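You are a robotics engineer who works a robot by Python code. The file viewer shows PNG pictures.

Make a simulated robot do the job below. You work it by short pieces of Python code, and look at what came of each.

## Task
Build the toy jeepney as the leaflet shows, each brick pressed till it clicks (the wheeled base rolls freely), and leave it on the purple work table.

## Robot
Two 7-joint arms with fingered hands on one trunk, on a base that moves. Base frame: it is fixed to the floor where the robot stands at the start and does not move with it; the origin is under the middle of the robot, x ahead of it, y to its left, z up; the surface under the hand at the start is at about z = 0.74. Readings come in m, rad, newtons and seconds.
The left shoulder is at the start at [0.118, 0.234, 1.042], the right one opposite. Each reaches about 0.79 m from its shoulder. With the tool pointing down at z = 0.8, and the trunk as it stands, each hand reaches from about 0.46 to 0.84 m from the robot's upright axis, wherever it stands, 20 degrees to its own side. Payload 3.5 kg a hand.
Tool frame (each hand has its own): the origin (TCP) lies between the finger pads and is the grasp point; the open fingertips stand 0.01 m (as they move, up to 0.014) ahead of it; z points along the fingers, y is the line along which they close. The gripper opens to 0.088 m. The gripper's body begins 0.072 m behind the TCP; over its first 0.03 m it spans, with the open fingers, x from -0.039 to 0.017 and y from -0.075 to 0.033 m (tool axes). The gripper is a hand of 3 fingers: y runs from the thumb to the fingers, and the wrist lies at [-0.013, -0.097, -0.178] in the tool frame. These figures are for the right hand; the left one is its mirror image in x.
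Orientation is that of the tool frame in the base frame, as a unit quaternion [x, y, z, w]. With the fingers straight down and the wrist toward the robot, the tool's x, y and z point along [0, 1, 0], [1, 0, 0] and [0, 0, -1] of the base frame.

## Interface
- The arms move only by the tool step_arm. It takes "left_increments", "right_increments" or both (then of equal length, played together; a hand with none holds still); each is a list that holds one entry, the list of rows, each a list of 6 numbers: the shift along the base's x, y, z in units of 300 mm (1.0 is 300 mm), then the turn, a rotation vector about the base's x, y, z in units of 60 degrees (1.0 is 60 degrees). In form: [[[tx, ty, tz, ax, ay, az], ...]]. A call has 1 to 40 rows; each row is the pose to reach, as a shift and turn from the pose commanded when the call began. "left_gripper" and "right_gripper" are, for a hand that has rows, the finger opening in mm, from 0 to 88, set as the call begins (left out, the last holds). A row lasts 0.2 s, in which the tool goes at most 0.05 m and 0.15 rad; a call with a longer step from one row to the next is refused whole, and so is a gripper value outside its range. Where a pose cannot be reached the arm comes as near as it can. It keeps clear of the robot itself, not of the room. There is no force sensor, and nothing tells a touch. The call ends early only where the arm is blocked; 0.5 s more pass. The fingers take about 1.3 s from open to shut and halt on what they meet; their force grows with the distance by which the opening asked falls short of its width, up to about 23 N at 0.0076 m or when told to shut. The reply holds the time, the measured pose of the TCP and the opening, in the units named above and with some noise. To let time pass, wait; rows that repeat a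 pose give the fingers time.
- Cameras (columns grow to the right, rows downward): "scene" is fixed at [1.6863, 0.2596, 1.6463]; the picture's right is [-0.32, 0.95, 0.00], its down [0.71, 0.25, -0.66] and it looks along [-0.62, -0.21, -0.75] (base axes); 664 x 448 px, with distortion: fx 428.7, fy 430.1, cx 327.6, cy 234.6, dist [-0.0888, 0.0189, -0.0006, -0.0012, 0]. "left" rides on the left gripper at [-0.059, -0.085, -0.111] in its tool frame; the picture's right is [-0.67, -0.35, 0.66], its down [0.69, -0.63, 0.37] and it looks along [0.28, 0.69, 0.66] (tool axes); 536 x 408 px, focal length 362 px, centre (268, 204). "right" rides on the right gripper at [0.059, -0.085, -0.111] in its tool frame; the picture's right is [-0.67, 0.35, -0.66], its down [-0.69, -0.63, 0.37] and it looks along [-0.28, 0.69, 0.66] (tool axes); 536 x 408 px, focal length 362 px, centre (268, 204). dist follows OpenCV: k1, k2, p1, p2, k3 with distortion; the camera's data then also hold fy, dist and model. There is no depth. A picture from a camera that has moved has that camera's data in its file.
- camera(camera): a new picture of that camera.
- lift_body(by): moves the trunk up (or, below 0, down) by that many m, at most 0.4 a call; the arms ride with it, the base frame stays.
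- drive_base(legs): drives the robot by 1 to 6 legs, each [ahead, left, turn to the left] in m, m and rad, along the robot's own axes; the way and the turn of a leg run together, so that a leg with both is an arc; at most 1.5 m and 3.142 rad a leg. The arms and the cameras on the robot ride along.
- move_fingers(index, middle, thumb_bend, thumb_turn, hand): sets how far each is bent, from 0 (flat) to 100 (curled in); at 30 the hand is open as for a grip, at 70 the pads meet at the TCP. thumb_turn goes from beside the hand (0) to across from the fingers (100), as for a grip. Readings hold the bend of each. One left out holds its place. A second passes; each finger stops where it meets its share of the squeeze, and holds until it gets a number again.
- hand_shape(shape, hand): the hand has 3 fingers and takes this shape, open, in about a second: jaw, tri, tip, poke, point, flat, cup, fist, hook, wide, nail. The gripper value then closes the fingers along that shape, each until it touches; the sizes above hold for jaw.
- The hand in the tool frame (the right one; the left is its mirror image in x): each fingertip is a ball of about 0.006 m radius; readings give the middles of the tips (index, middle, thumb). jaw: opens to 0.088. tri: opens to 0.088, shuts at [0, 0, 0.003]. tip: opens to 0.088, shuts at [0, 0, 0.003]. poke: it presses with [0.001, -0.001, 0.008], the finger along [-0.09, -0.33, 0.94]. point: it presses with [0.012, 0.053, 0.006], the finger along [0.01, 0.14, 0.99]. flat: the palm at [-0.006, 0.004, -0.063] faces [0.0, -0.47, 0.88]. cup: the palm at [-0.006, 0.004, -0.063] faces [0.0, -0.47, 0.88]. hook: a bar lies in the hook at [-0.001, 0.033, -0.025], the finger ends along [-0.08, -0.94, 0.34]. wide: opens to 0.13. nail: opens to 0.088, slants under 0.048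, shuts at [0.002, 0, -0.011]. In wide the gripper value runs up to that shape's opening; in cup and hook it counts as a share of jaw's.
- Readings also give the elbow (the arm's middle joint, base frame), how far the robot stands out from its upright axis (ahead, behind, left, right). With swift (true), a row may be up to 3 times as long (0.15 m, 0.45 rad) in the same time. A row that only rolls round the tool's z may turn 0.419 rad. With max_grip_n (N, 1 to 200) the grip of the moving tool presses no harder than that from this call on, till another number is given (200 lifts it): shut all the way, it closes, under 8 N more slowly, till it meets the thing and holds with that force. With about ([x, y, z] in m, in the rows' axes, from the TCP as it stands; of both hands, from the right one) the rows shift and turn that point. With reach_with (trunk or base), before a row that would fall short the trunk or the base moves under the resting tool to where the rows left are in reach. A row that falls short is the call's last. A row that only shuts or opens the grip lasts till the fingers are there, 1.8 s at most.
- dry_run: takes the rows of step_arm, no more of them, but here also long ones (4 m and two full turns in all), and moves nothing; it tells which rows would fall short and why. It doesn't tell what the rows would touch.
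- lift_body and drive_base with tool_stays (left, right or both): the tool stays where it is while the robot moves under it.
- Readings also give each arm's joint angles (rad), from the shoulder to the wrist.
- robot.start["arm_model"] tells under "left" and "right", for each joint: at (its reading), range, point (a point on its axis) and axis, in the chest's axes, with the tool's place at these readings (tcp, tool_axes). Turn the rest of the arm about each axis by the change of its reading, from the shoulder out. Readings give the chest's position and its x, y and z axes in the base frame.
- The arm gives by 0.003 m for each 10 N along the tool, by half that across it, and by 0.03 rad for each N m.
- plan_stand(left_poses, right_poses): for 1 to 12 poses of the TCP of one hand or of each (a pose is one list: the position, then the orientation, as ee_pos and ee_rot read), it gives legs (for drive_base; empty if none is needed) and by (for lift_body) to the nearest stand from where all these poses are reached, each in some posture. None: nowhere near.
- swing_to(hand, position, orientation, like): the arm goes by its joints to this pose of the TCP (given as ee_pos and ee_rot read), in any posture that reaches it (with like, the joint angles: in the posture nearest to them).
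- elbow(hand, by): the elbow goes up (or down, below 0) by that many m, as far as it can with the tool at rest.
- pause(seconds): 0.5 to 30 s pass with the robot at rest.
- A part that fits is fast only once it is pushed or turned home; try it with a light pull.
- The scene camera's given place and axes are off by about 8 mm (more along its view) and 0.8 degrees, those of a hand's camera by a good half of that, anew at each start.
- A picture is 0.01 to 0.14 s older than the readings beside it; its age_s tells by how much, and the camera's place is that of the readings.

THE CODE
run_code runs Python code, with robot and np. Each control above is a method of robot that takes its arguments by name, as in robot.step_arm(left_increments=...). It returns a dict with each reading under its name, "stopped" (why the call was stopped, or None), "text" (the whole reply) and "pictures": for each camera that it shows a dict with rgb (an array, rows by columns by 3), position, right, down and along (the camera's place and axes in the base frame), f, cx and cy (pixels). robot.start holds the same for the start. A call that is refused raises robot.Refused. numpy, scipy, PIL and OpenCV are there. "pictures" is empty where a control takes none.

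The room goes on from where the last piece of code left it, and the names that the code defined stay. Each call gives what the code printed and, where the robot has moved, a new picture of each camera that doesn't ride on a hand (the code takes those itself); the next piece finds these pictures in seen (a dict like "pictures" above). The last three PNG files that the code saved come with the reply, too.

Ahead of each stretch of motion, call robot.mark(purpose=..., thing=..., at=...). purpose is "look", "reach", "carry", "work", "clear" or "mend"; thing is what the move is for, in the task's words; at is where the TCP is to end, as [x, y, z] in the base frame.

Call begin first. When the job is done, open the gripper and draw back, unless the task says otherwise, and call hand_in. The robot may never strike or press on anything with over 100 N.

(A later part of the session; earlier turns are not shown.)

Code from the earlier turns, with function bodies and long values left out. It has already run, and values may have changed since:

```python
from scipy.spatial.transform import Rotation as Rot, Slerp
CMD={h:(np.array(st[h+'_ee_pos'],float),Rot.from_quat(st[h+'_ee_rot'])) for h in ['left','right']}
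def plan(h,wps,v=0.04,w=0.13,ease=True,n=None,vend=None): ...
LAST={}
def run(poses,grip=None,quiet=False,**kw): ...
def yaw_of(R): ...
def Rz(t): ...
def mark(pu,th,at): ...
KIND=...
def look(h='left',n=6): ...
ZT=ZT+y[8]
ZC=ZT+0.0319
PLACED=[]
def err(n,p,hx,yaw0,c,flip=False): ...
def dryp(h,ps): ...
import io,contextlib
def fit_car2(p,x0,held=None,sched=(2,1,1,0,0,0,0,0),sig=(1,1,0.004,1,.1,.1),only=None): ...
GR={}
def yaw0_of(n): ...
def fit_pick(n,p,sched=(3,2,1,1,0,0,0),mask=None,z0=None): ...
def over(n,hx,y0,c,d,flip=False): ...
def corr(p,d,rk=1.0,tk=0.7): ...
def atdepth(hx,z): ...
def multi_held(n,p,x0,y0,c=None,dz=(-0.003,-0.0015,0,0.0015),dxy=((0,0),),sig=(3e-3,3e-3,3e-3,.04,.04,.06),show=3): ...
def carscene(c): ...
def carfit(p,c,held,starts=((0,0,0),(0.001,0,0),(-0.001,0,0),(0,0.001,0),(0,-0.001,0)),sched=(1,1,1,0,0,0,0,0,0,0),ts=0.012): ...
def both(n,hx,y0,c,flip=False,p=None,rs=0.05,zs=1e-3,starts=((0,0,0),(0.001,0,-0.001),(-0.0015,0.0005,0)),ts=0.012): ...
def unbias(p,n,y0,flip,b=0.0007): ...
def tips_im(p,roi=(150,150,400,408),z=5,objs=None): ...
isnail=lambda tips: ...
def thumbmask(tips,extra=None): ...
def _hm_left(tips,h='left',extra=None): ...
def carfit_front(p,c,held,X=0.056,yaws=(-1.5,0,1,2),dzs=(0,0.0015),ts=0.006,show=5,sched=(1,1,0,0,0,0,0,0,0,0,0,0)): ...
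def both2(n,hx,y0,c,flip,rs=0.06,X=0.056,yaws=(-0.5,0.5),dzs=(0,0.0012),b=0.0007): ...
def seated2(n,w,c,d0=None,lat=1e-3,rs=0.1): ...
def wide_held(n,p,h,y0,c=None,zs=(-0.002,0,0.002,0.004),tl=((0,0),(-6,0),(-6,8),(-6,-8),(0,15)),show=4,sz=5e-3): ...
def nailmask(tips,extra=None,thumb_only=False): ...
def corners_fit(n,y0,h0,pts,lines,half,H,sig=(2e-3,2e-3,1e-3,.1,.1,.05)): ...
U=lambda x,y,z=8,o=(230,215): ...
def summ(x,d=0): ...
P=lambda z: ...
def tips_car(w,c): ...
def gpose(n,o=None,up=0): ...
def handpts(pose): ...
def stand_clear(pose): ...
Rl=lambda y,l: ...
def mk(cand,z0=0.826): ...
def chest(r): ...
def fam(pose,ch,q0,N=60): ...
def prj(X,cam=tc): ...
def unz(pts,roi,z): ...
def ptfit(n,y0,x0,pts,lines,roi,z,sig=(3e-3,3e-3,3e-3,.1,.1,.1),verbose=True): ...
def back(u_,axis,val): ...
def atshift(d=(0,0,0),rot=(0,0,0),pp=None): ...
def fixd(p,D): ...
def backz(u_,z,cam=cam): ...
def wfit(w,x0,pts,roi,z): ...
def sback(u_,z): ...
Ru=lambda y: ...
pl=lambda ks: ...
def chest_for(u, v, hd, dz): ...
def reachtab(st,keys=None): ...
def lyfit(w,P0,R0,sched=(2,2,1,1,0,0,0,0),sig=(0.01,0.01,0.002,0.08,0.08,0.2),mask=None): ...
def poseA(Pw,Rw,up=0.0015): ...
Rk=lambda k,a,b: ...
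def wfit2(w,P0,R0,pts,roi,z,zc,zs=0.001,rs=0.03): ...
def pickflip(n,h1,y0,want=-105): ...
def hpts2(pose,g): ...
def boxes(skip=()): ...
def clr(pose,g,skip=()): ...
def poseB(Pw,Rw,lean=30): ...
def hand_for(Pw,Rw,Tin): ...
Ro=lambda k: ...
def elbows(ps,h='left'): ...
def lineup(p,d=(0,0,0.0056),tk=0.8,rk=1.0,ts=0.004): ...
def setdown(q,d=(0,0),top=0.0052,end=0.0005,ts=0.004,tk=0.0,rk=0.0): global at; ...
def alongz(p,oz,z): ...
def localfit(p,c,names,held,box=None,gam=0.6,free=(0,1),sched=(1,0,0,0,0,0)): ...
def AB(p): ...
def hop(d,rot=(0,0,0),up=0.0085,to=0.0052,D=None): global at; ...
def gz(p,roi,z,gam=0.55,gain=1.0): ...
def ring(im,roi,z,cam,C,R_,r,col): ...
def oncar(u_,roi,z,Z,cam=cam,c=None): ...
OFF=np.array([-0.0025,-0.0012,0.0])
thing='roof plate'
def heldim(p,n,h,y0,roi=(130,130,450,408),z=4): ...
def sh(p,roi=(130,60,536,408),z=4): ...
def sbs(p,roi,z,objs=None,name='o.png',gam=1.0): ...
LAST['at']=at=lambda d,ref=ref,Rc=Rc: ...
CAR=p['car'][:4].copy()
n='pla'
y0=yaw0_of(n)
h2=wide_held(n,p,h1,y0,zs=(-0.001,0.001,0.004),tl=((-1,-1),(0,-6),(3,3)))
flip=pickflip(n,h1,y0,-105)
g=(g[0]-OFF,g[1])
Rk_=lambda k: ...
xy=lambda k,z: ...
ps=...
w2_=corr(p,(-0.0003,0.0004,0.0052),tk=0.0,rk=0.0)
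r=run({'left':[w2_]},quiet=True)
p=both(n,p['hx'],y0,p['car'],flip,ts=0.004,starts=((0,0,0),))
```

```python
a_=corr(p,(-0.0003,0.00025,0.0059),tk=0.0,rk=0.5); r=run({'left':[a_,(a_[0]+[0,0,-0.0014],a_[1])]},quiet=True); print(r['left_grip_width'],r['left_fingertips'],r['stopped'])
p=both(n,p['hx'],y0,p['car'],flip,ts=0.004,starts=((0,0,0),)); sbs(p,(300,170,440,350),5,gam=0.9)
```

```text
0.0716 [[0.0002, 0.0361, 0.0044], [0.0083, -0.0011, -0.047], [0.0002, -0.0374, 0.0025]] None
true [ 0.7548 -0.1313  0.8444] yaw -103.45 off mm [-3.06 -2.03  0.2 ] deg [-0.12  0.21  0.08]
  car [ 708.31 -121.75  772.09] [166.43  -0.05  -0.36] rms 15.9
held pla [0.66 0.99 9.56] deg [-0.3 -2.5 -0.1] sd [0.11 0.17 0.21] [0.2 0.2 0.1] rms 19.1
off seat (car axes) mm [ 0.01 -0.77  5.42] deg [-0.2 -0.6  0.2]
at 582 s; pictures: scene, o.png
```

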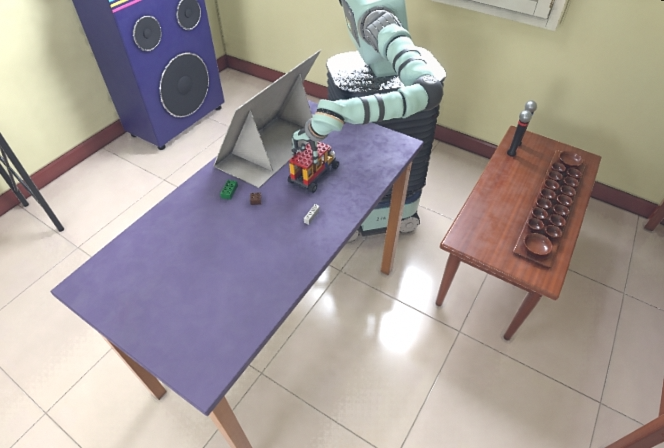

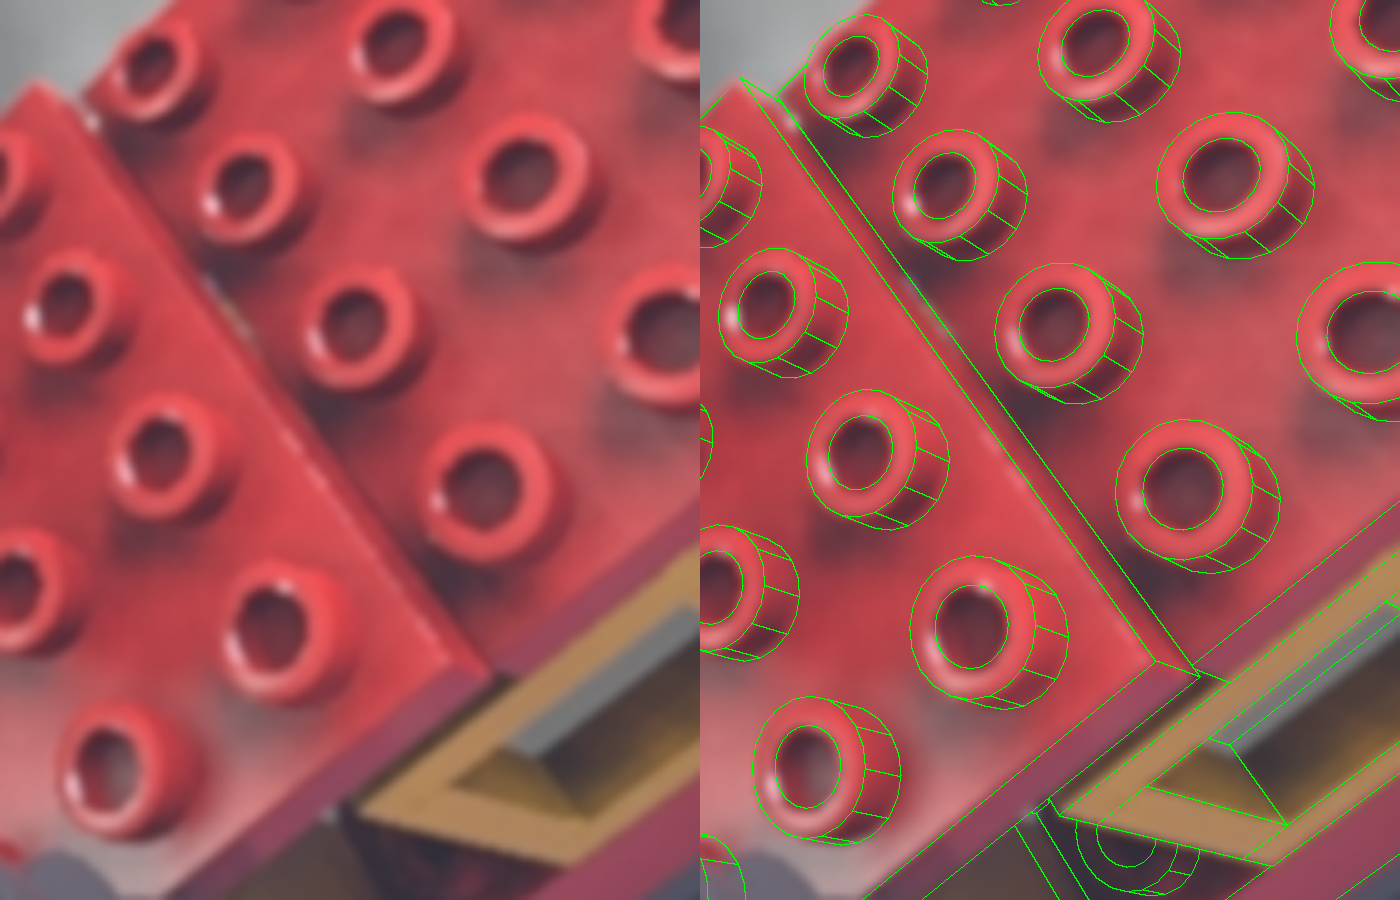

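```python
HX=atdepth(np.r_[0.00131,0.00179,0.01056,np.radians([-0.9,-2.2,0])],0.0099); p['hx']=HX; p['e'],p['a']=err(n,p,HX,y0,p['car'],flip)
ref=corr(p,[-0.00005,0.0,0],tk=0.0,rk=0.0); Rc=Rz(p['car'][3]); LAST['at']=at=lambda d,ref=ref,Rc=Rc:(ref[0]+Rc@np.array(d),ref[1])
mark('work',thing,ref[0]); r=run({'left':[at([0,0,0.0049]),at([0,0,0.0033]),at([0,0,0.0016])]},quiet=True); print(r['left_grip_width'],r['left_fingertips'],r['stopped'])
p=both(n,HX,y0,p['car'],flip,ts=0.004,starts=((0,0,0),)); 
hh,_=multi_held(n,p,p['hx'],y0,dz=(-0.001,0.001)); err(n,p,hh,y0,p['car'],flip)
sbs(p,(300,170,440,350),5,gam=0.9)
```

```text
off seat (car axes) mm [-0.33 -0.4   5.09] deg [ 0.4 -0.3  0.1]
0.0704 [[0.0004, 0.0362, 0.0025], [0.0083, -0.0011, -0.047], [0.0009, -0.0363, 0.0026]] None
true [ 0.7562 -0.1313  0.8407] yaw -103.45 off mm [-1.27 -1.66  0.03] deg [-0.1   0.09  0.07]
  car [ 709.02 -121.42  771.48] [166.42  -0.1   -0.28] rms 15.5
held pla [0.65 0.98 8.19] deg [-0.7 -1.9  1.1] sd [0.11 0.16 0.2 ] [0.2 0.2 0.1] rms 18.2
off seat (car axes) mm [-0.8  -0.73  3.68] deg [ 0.2  0.1 -1. ]
  rms 18.3 [0.75 1.01 8.22] [-0.7 -1.7  1.1]
  rms 18.4 [0.78 1.06 8.26] [-0.8 -1.6  1.1]
off seat (car axes) mm [-0.89 -0.7   3.65] deg [ 0.2  0.2 -1. ]
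at 583 s; pictures: scene, o.png
```

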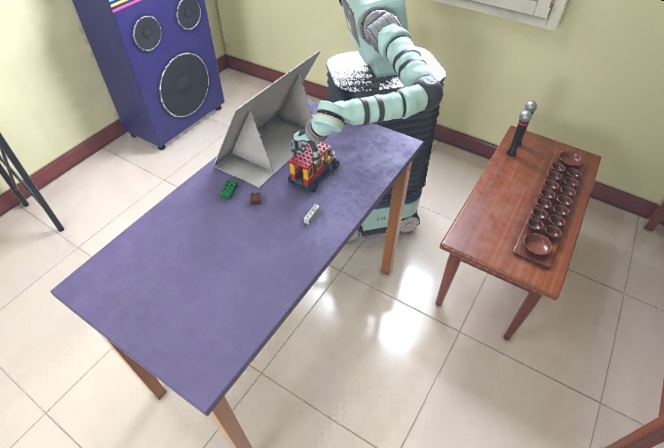

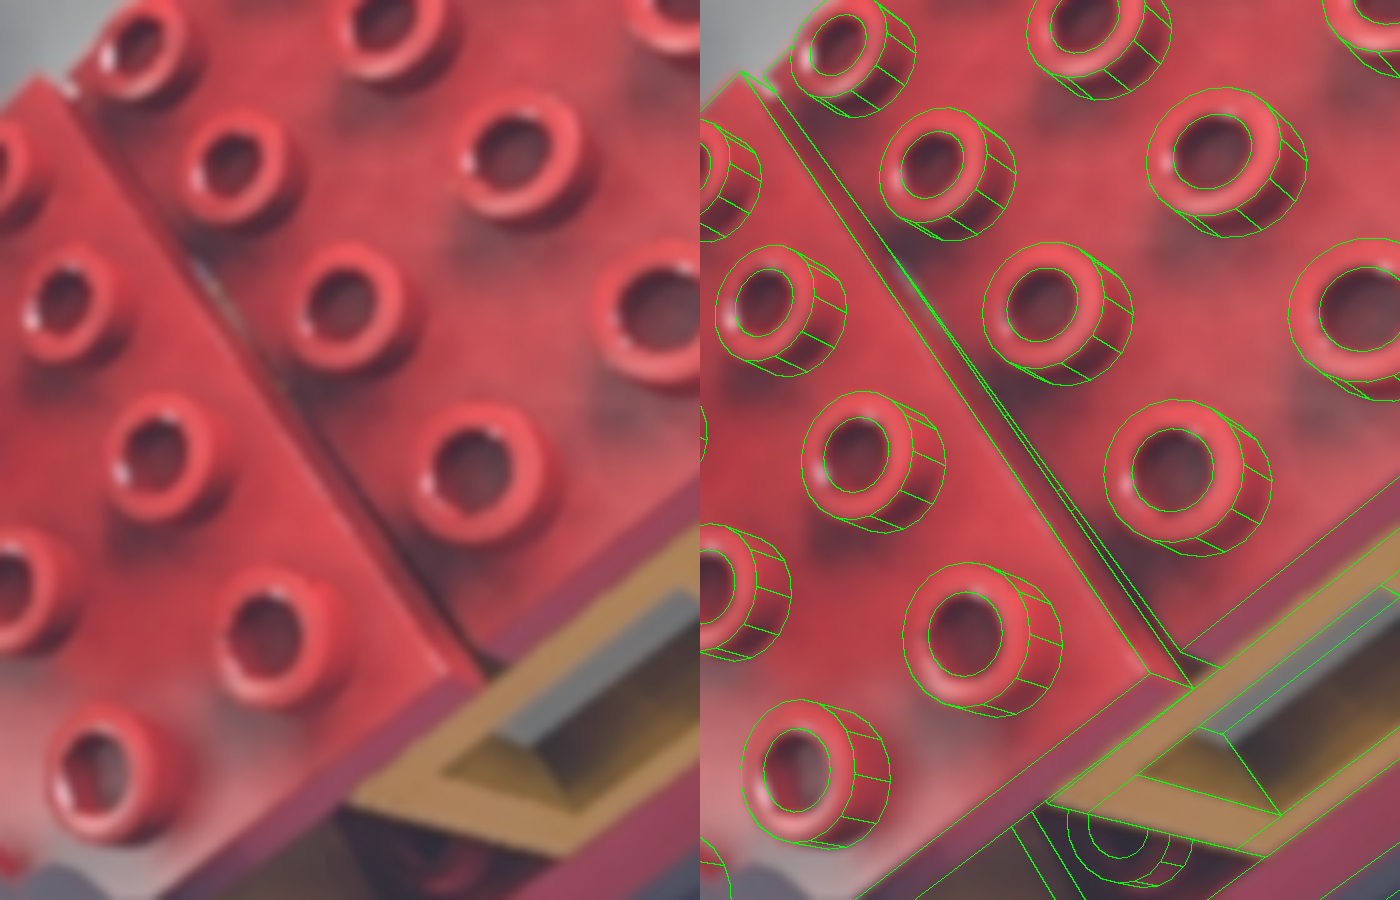

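```python
r=run({'left':[at([0.0001,0,0.0042]),at([0.0015,0.0005,0.0044])]},quiet=True); print(r['left_grip_width'],r['left_fingertips'],r['stopped'])
def meas_pl(p0,h0):
    q=look('left',16)
    hh,_=multi_held(n,q,h0,y0,dz=(-0.001,0,0.001),show=2)
    with contextlib.redirect_stdout(io.StringIO()): c1,_=fit_car2(q,np.r_[p0['car'][:4],0,0],(n,hh,y0),sched=(4,3,3,2,2,1,1),sig=(1,1,0.002,1,0.004,0.004))
    c2,vc=carfit(q,c1,(n,hh,y0),starts=((0,0,0),),sched=(2,1,1,1,0,0,0,0,0,0),ts=0.004)
    e,a=err(n,q,hh,y0,c2,flip); q.update(hx=hh,car=c2,e=e,a=a); return q
p=meas_pl(p,p['hx']); sbs(p,(300,170,440,350),5,gam=0.9)
```

```text
0.0704 [[0.0004, 0.0362, 0.0025], [0.0083, -0.0011, -0.047], [0.0, -0.0372, 0.0033]] None
true [ 0.7543 -0.1289  0.8439] yaw -103.44 off mm [-1.6   0.81  0.39] deg [-0.14  0.1   0.08]
  rms 20.0 [0.12 1.6  9.67] [-3.5 -1.5 -0.2]
  rms 20.0 [0.13 1.57 9.59] [-3.6 -1.4 -0.2]
  car [ 707.03 -118.65  772.41] [166.5   -0.06  -0.31] rms 15.5
off seat (car axes) mm [-0.46  0.41  4.43] deg [3.1 0.4 0.2]
at 584 s; pictures: scene, o.png
```

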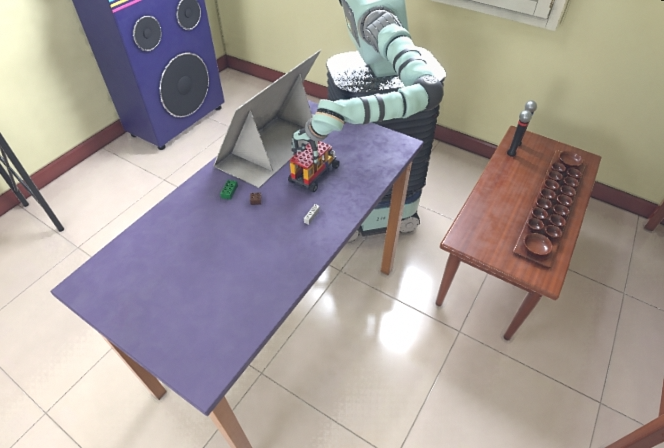

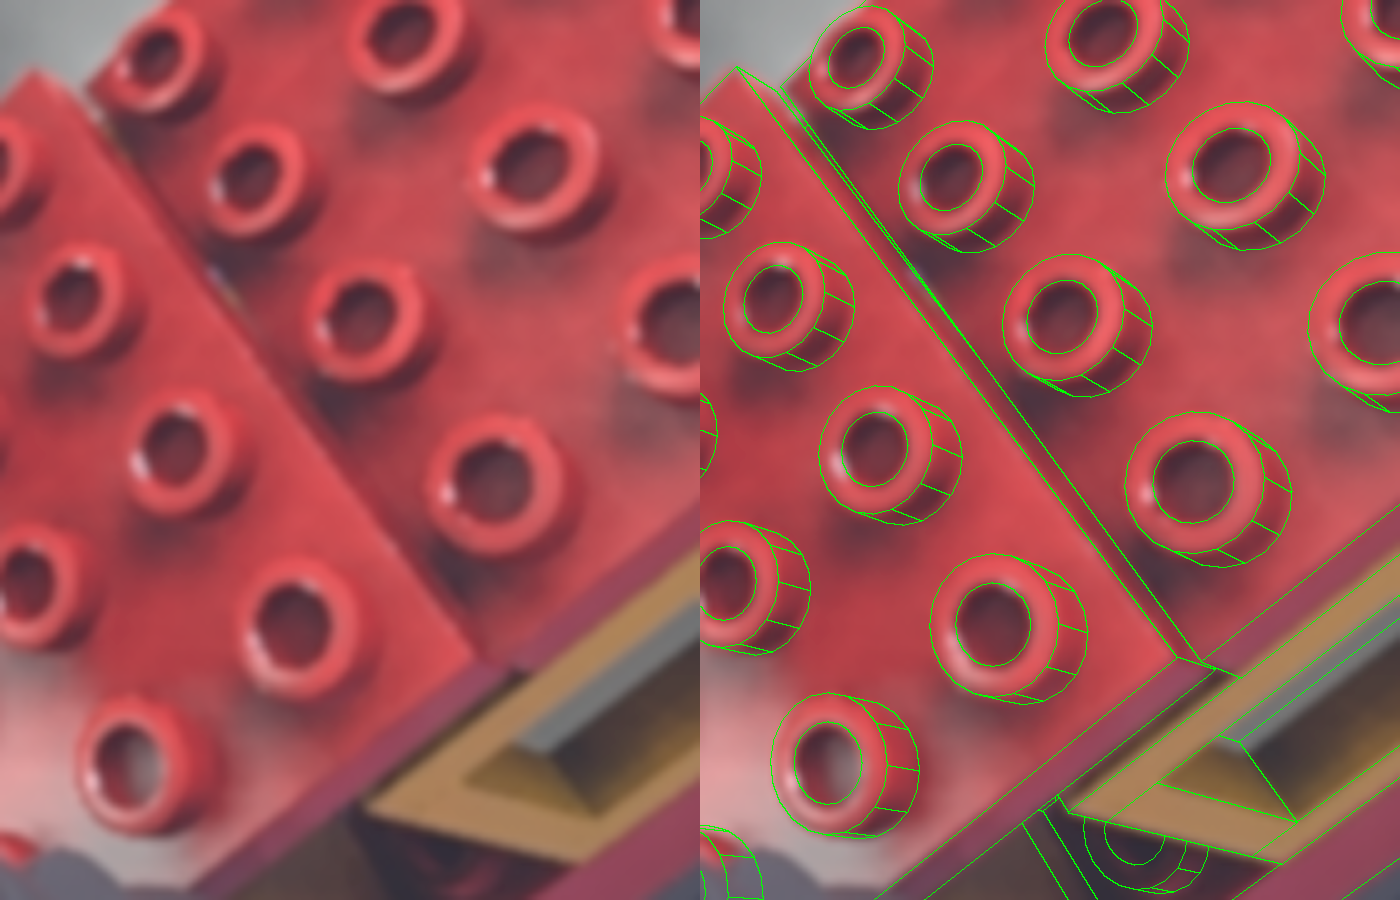

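```python
at=atshift((0.0016,0.0005,0))
r=run({'left':[at([0,0,0.0022]),at([0.0001,0,-0.0003]),at([0.0001,0,-0.0025])]},quiet=True); print(r['left_grip_width'],r['left_fingertips'],r['stopped'])
h0=p['hx'].copy(); h0[3]=np.radians(-1); h0[2]-=0.0015
p=meas_pl(p,h0); sbs(p,(300,170,440,350),5,gam=0.9)
```

```text
0.0704 [[0.0004, 0.0362, 0.0025], [0.0083, -0.0011, -0.047], [-0.0009, -0.0372, 0.0035]] None
true [ 0.7534 -0.132   0.8369] yaw -103.43 off mm [-2.37 -2.32  0.34] deg [-0.18  0.14  0.09]
  rms 18.5 [0.19 1.29 3.99] [-0.6 -1.6 -0.1]
  rms 28.7 [ 2.72  4.65 11.07] [-5.6 -0.2  1. ]
  car [ 706.13 -121.7   772.42] [166.5   -0.05  -0.31] rms 15.5
off seat (car axes) mm [-0.32  0.2   3.15] deg [0.2 0.3 0.2]
at 585 s; pictures: scene, o.png
```

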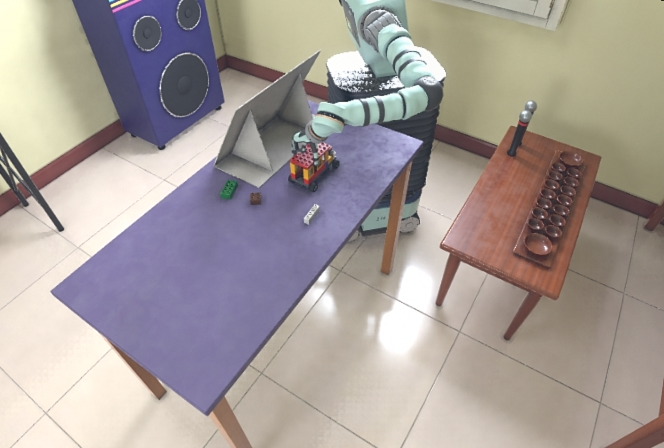

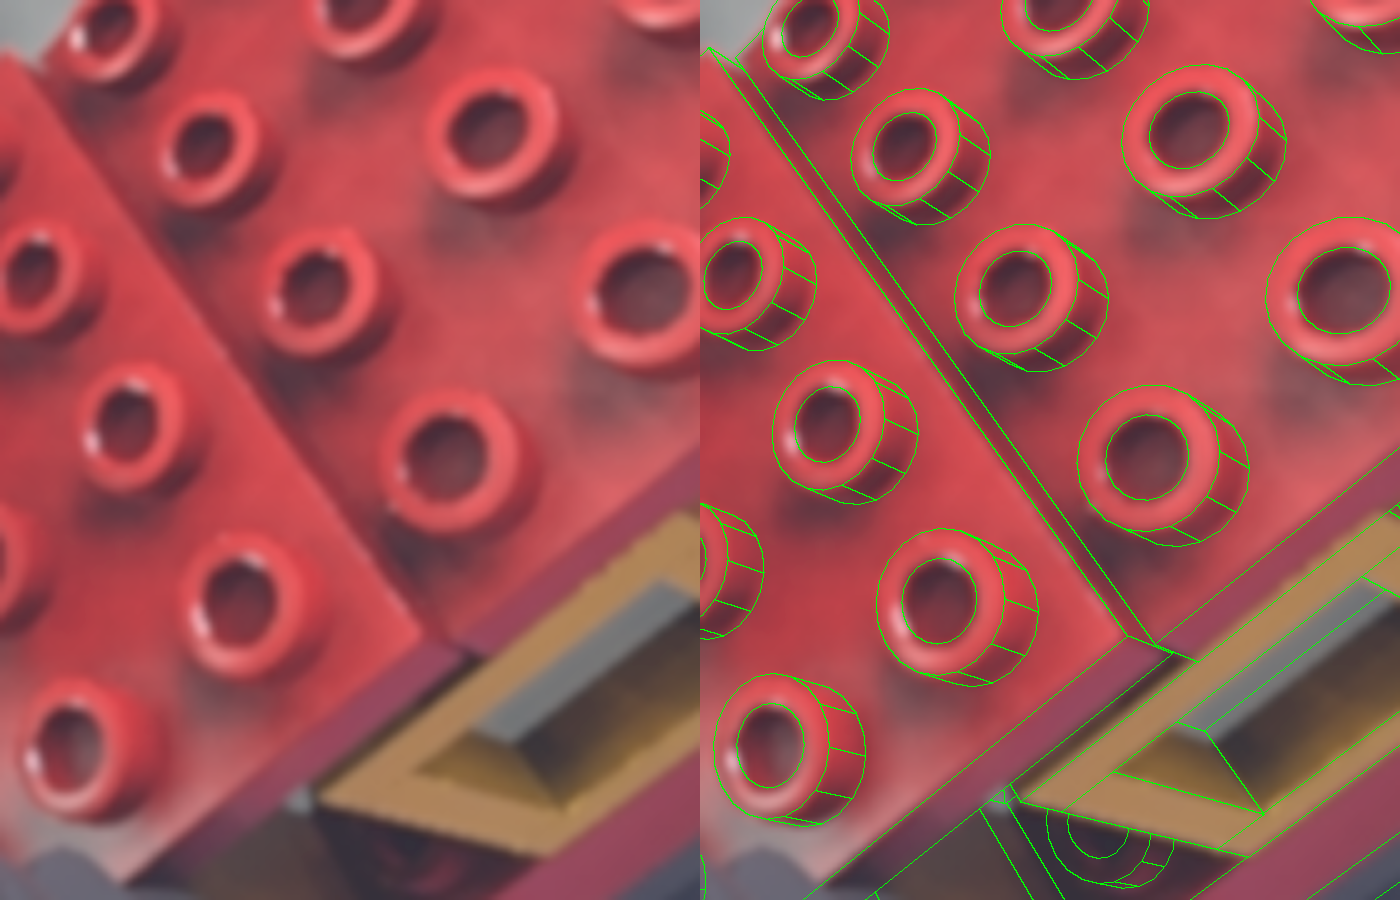

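```python
c0=CMD['left']; CAR=p['car'][:4].copy(); CAR[2]=ZC; PLACED.append('pla')
sh_=p['R'].apply([0.0018,0.0014,0]); sh_[2]=0; B=c0[0]+sh_
mark('work',thing,B+[0,0,-0.015])
r=run({'left':[c0,(c0[0]+[0,0,0.007],c0[1]),(B+[0,0,0.017],c0[1])]},{'left':77},quiet=True)
r=run({'left':[(B+[0,0,z],c0[1]) for z in (0.018,0.0145,0.009,0.004,0.0005)]},{'left':20},quiet=True,max_grip_n=18); print(r['left_grip_width'],r['left_fingertips'],r['stopped'])
w=look('left',14); o,objs=seated2('pla',w,CAR,d0=np.r_[0,0,0.003,0,0,0]); print((tips_car(w,o[:6])*1e3).round(1)); tips_im(w,roi=(130,100,500,408),z=4,objs=objs)
```

```text
0.0251 [[-0.0023, 0.0174, -0.0103], [0.0086, -0.0028, -0.0394], [-0.0016, -0.0219, -0.0111]] None
true [ 0.7545 -0.1329  0.837 ] yaw -103.47 off mm [-2.67 -1.42 -0.05] deg [-0.05  0.09  0.05]
car [ 706.18 -120.68  771.4 ] [166.5   -0.21  -0.28] pla [-0.1   0.04  3.43] [0.3 0.2 0.2] rms 18.1
[[-46.9  17.8  76. ]
 [-56.8  -2.2 105.5]
 [-47.5 -21.5  77.1]]
at 588 s; pictures: scene, o.png
```

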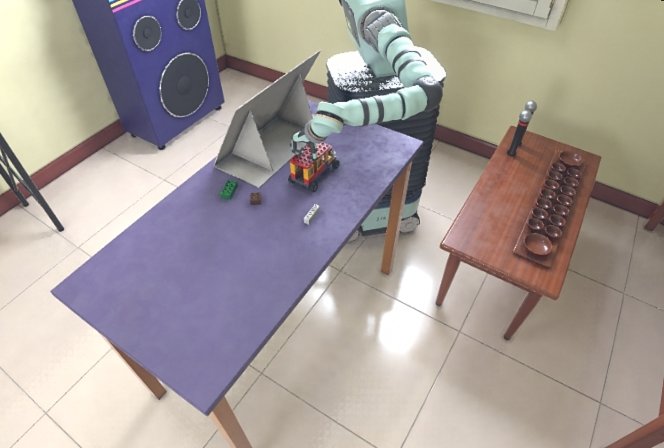

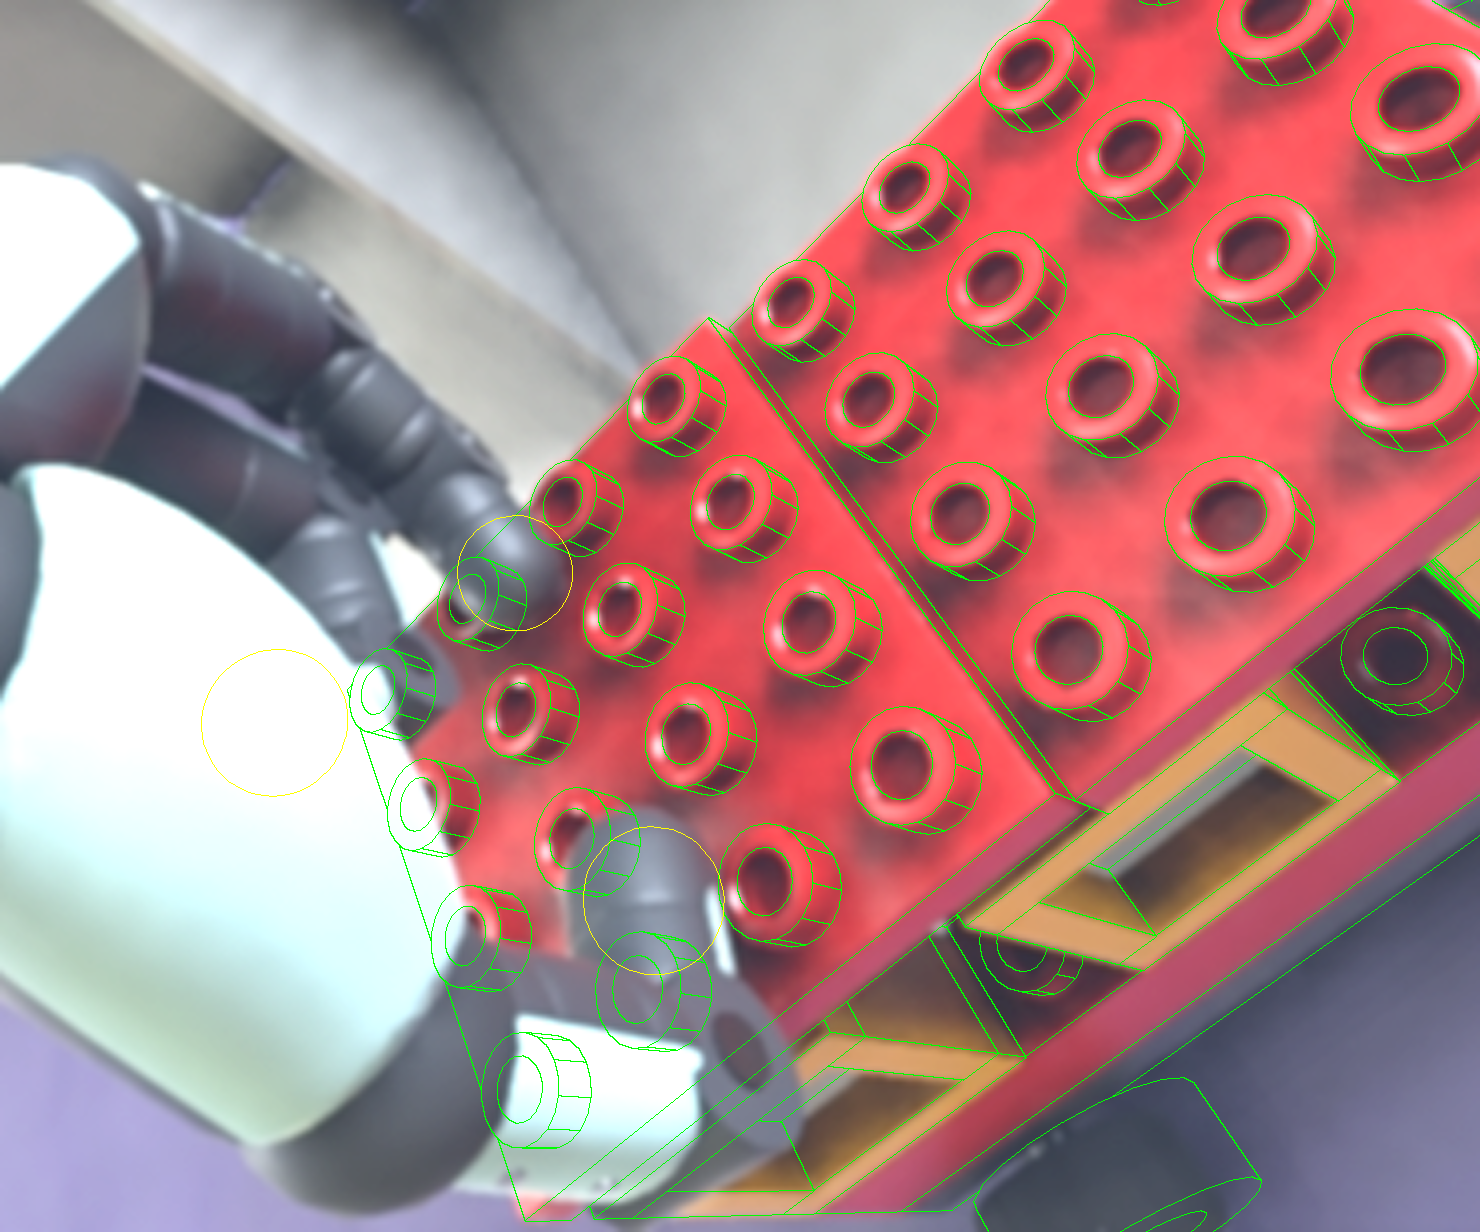

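```python
c0=CMD['left']; Rc=Rz(CAR[3]); B=c0[0]+Rc@np.array([-0.0008,0.0015,0]); LAST['at']=at=lambda d,B=B,R_=c0[1],Rc=Rc:(B+Rc@np.array(d),R_)
r=run({'left':[at([0,0,z]) for z in (-0.001,-0.006,-0.0115,-0.0165)]},quiet=True); print(r['left_grip_width'],r['left_fingertips'],r['stopped'])
w=look('left',14); o,objs=seated2('pla',w,CAR,d0=np.r_[0,0,0.001,0,0,0]); print((tips_car(w,o[:6])*1e3).round(1)); tips_im(w,roi=(130,100,500,408),z=4,objs=objs)
```

```text
0.0199 [[-0.0021, 0.0139, -0.0124], [0.0086, -0.0028, -0.0394], [-0.0016, -0.0163, -0.0121]] None
true [ 0.7539 -0.1338  0.8301] yaw -103.39 off mm [-3.65 -0.66  9.51] deg [-0.02 -0.33  0.13]
car [ 704.87 -120.52  771.22] [166.55  -0.08  -0.31] pla [ 0.08 -0.08  0.28] [-0.1  0.3  0. ] rms 16.6
[[-47.9  15.4  71.3]
 [-57.5  -0.9  98.9]
 [-48.4 -14.8  71.3]]
at 590 s; pictures: scene, o.png
```

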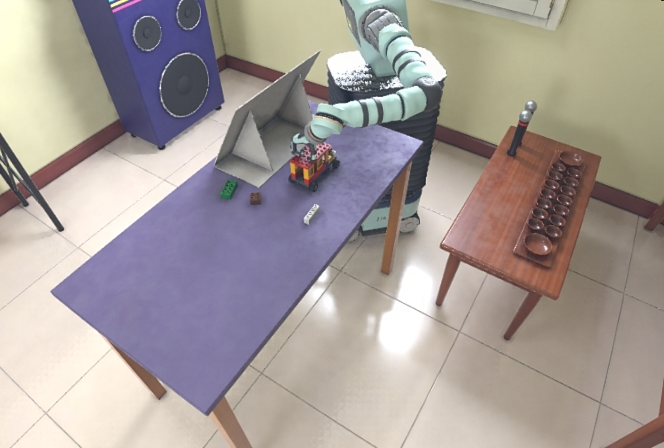

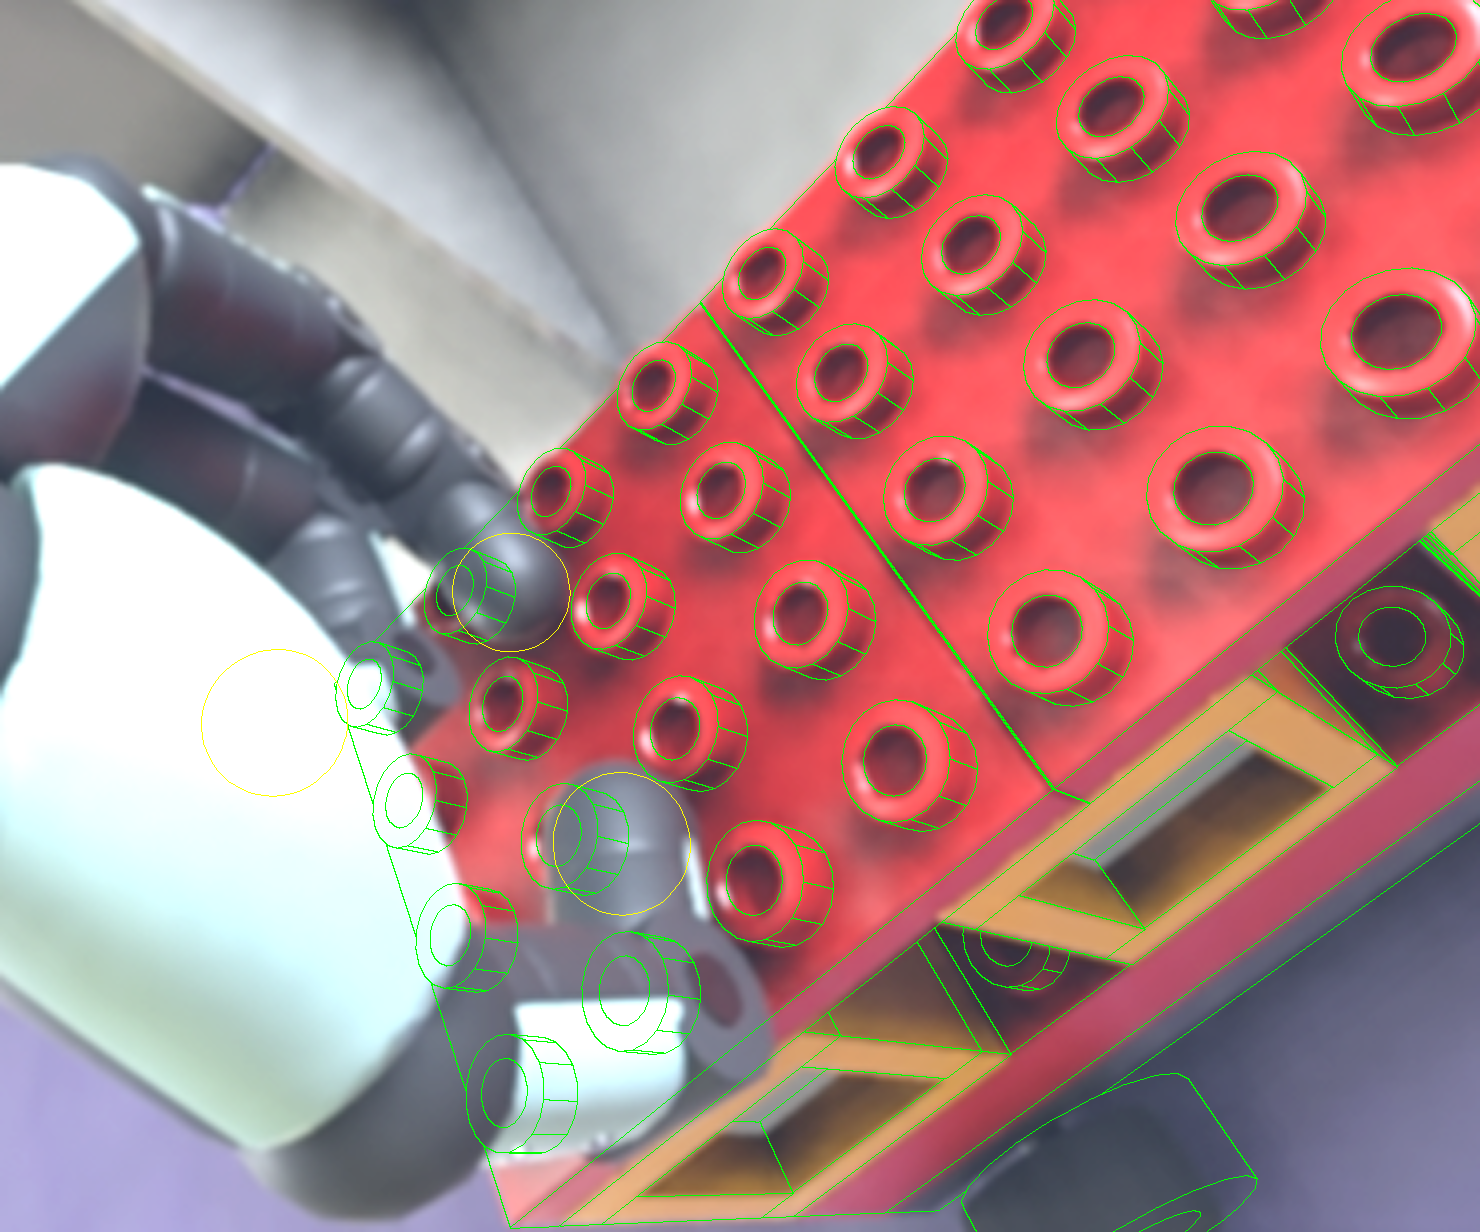

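```python
r=run({'left':[at([-0.0005,0,-0.0195])]},quiet=True); print(r['left_grip_width'],r['left_fingertips'],r['stopped'])
w=look('left',16); o,objs=seated2('pla',w,o[:6],d0=np.r_[0,0,0.0003,0,0,0]); sbs(w,(270,270,430,408),5,objs=objs,gam=0.8)
```

```text
0.0194 [[-0.0021, 0.014, -0.0111], [0.0086, -0.0028, -0.0394], [-0.0015, -0.0162, -0.0121]] None
true [ 0.7538 -0.1346  0.83  ] yaw -103.44 off mm [-4.32 -1.36 12.41] deg [-0.12 -0.39  0.08]
car [ 704.62 -121.46  771.18] [166.5   -0.14  -0.37] pla [-0.14  0.23 -0.04] [ 0.1  0.4 -0. ] rms 17.2
at 591 s; pictures: scene, o.png
```

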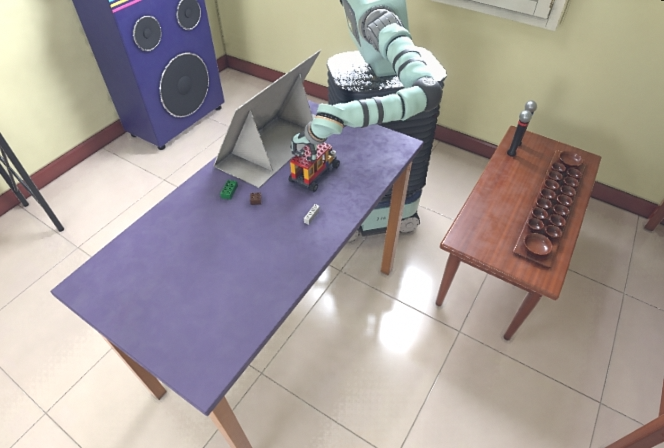

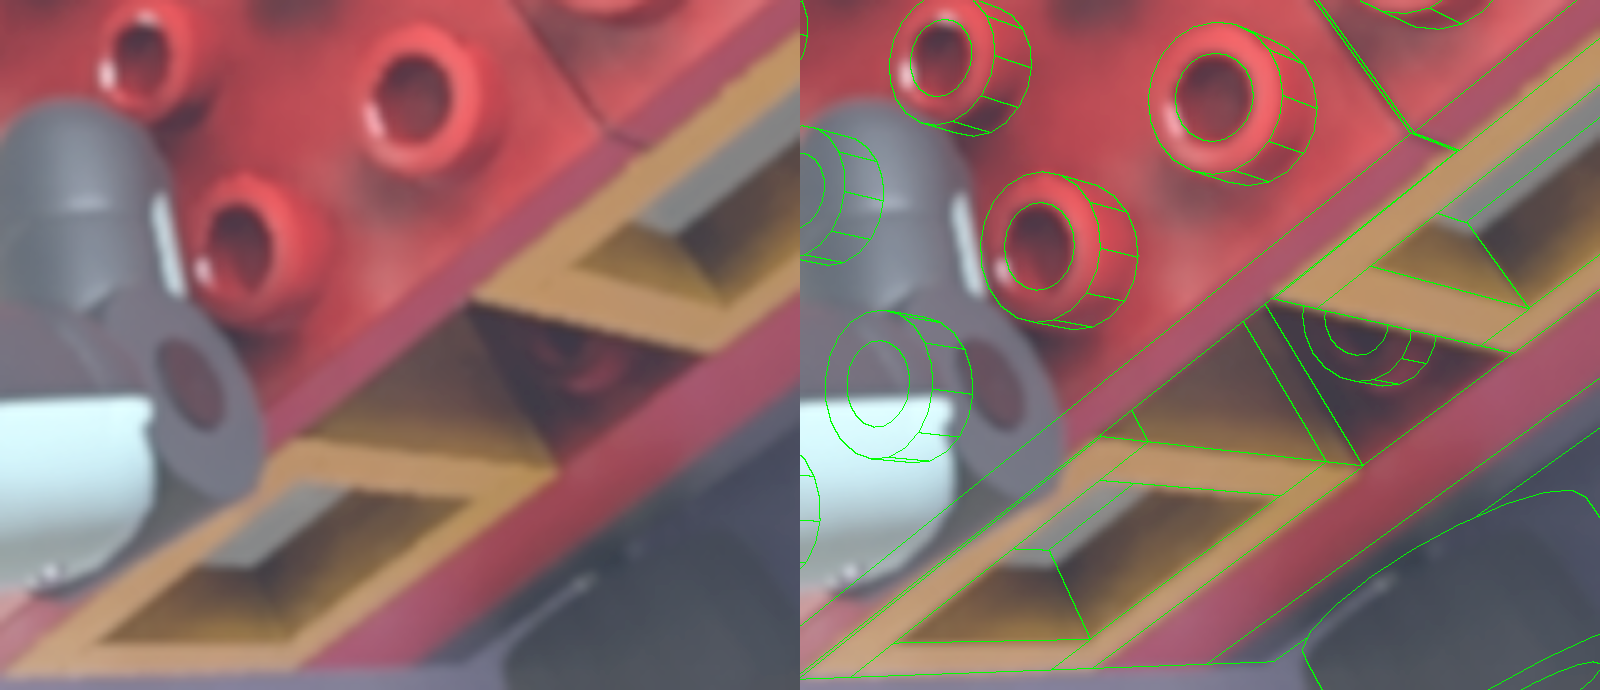

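```python
CAR=o[:4].copy(); CAR[2]=ZC; print(CAR)
GR['white']=(0.001,0,0.0152,-90); gp=gpose('white',up=0.04); print(gp[0],yaw_of(gp[1]))
c0=at([0,0,0]); xy=lambda k,z: np.r_[(c0[0]*(1-k)+gp[0]*k)[:2],z]
ps=plan('left',[c0,(c0[0]+[0,0,0.012],None),(xy(0.35,0.855),None),(xy(0.75,0.84),gp[1]),gp,gpose('white')],v=0.04)
print(dryp('left',ps)); print(elbows(ps)); print([clr(q_,30,('white',)) for q_ in ps]); print(clr(gp,88,('white',)))
hx=np.r_[-0.001,0,0.0152,0,0,0]; y0=yaw0_of('white')
for f in (False,True):
    g=over('white',hx,y0,CAR,(0,0,0),f); print(f,g[0],yaw_of(g[1]),stand_clear(g),clr(g,18,('white',)))
    ps2=plan('left',[(np.r_[g[0][:2],0.9],Rot.from_rotvec(0.5*(g[1]*c0[1].inv()).as_rotvec())*c0[1]),g]); print(dryp('left',ps2)); print(elbows(ps2))
```

```text
[ 0.7046 -0.1215  0.7715  2.906 ]
[ 0.8866 -0.0645  0.7948] -99.0580179600336
every row is in reach
([(0.54, 0.31, 1.02), (0.54, 0.31, 1.03), (0.55, 0.3, 1.03), (0.56, 0.28, 1.03), (0.58, 0.26, 1.02), (0.59, 0.24, 1.0), (0.6, 0.23, 0.98), (0.6, 0.22, 0.98)], array([ 0.43,  1.27,  0.03,  0.6 ,  2.4 , -1.71, -1.06]))
['-6w1', '4pla', '11pla', '36pla', '63pla', '46table', '18table', '5table']
45table
False [ 0.6811 -0.1168  0.8507] 166.50348411029404 0.08840536819209753 1plb
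left hand would fall short: row 8, 9, 10, 11, 12, 13, 14 (row 8: joint 5 at its end (1 is at the shoulder); short by 0.001 m and 0.07 rad; another posture of the arm reaches the last pose; with reach_with the robot looks for a pla
([(0.53, 0.31, 1.02), (0.53, 0.32, 1.03), (0.53, 0.32, 1.04), (0.53, 0.32, 1.04), (0.54, 0.31, 1.05), (0.54, 0.31, 1.06), (0.55, 0.3, 1.06), (0.56, 0.29, 1.07), (0.57, 0.28, 1.06), (0.57, 0.28, 1.06), (0.58, 0.27, 1.07), (0.58, 0.27, 1.08), (0.58, 0.26, 1.08), (0.59, 0.25, 1.09)], array([ 0.32,  1.71, -0.32,  1.69,  2.83, -2.02, -1.54]))
True [ 0.6815 -0.1149  0.8507] -13.496515889705975 0.06941932050305427 1plb
every row is in reach
([(0.53, 0.32, 1.02), (0.51, 0.33, 1.03), (0.49, 0.35, 1.04), (0.48, 0.36, 1.05), (0.47, 0.36, 1.06), (0.46, 0.36, 1.07), (0.46, 0.36, 1.07), (0.46, 0.36, 1.08), (0.47, 0.36, 1.09), (0.48, 0.36, 1.09), (0.48, 0.35, 1.1), (0.5, 0.34, 1.1), (0.51, 0.33, 1.11), (0.51, 0.33, 1.11)], array([-0.91,  1.56,  0.83,  2.38,  1.24, -1.46,  2.03]))
at 591 s; pictures: scene
```

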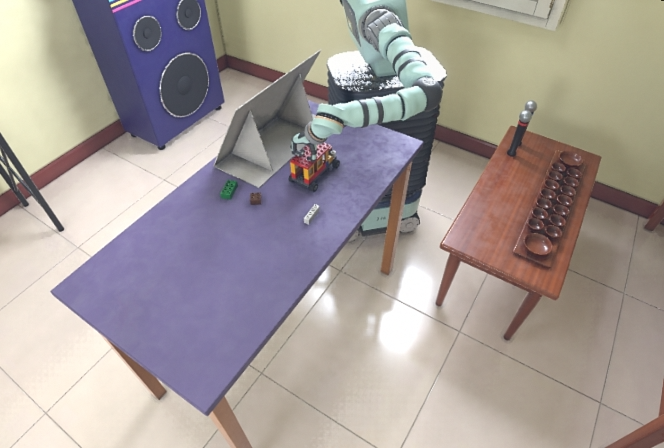

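```python
n='white'; thing='white roof-sign brick'; GR['white']=(0.0015,0,0.0165,-90)
gp=gpose('white',up=0.035); gp=(gp[0]-OFF,gp[1]); c0=at([0,0,0]); xy=lambda k,z: np.r_[(c0[0]*(1-k)+gp[0]*k)[:2],z]
ps=plan('left',[c0,(c0[0]+[0,0,0.010],None),(xy(0.35,0.854),None),(xy(0.78,0.836),gp[1]),gp],v=0.04)
t=dryp('left',ps); print(len(ps),t)
mark('reach',thing,gpose(n)[0]); r=run({'left':ps},quiet=True); print(r['left_joint angles'],r['stopped'])
r=robot.hand_shape(shape='jaw',hand='left'); LAST['r']=r; LAST['thing']=thing; print(r['left_grip_width'],r['left_fingertips'])
p=look('left',10); o,oz,v=fit_pick(n,p,z0=ZT+p['off'][2]); tips_im(p,roi=(0,0,536,408),z=3,objs=carscene(np.r_[CAR,0,0])+[(n,KIND[n],np.r_[oz[:2],oz[3]],Rz(oz[2]))])
```

```text
7 every row is in reach
[0.291, 1.34, 0.143, 0.768, 2.461, -1.738, -0.949] None
0.081 [[-0.0031, 0.0494, 0.0022], [0.0098, 0.0457, 0.0031], [-0.001, -0.0482, 0.0015]]
true [ 0.8871 -0.0658  0.7918] yaw -99.24 off mm [-2.51 -2.41  0.63] deg [-0.17  0.17 -0.19]
white moved mm [-1.7 -0.8] yaw -8.9 rms 18.8 | free z 0.47 +- 0.18 rms 18.6
at 594 s; pictures: scene, o.png
```

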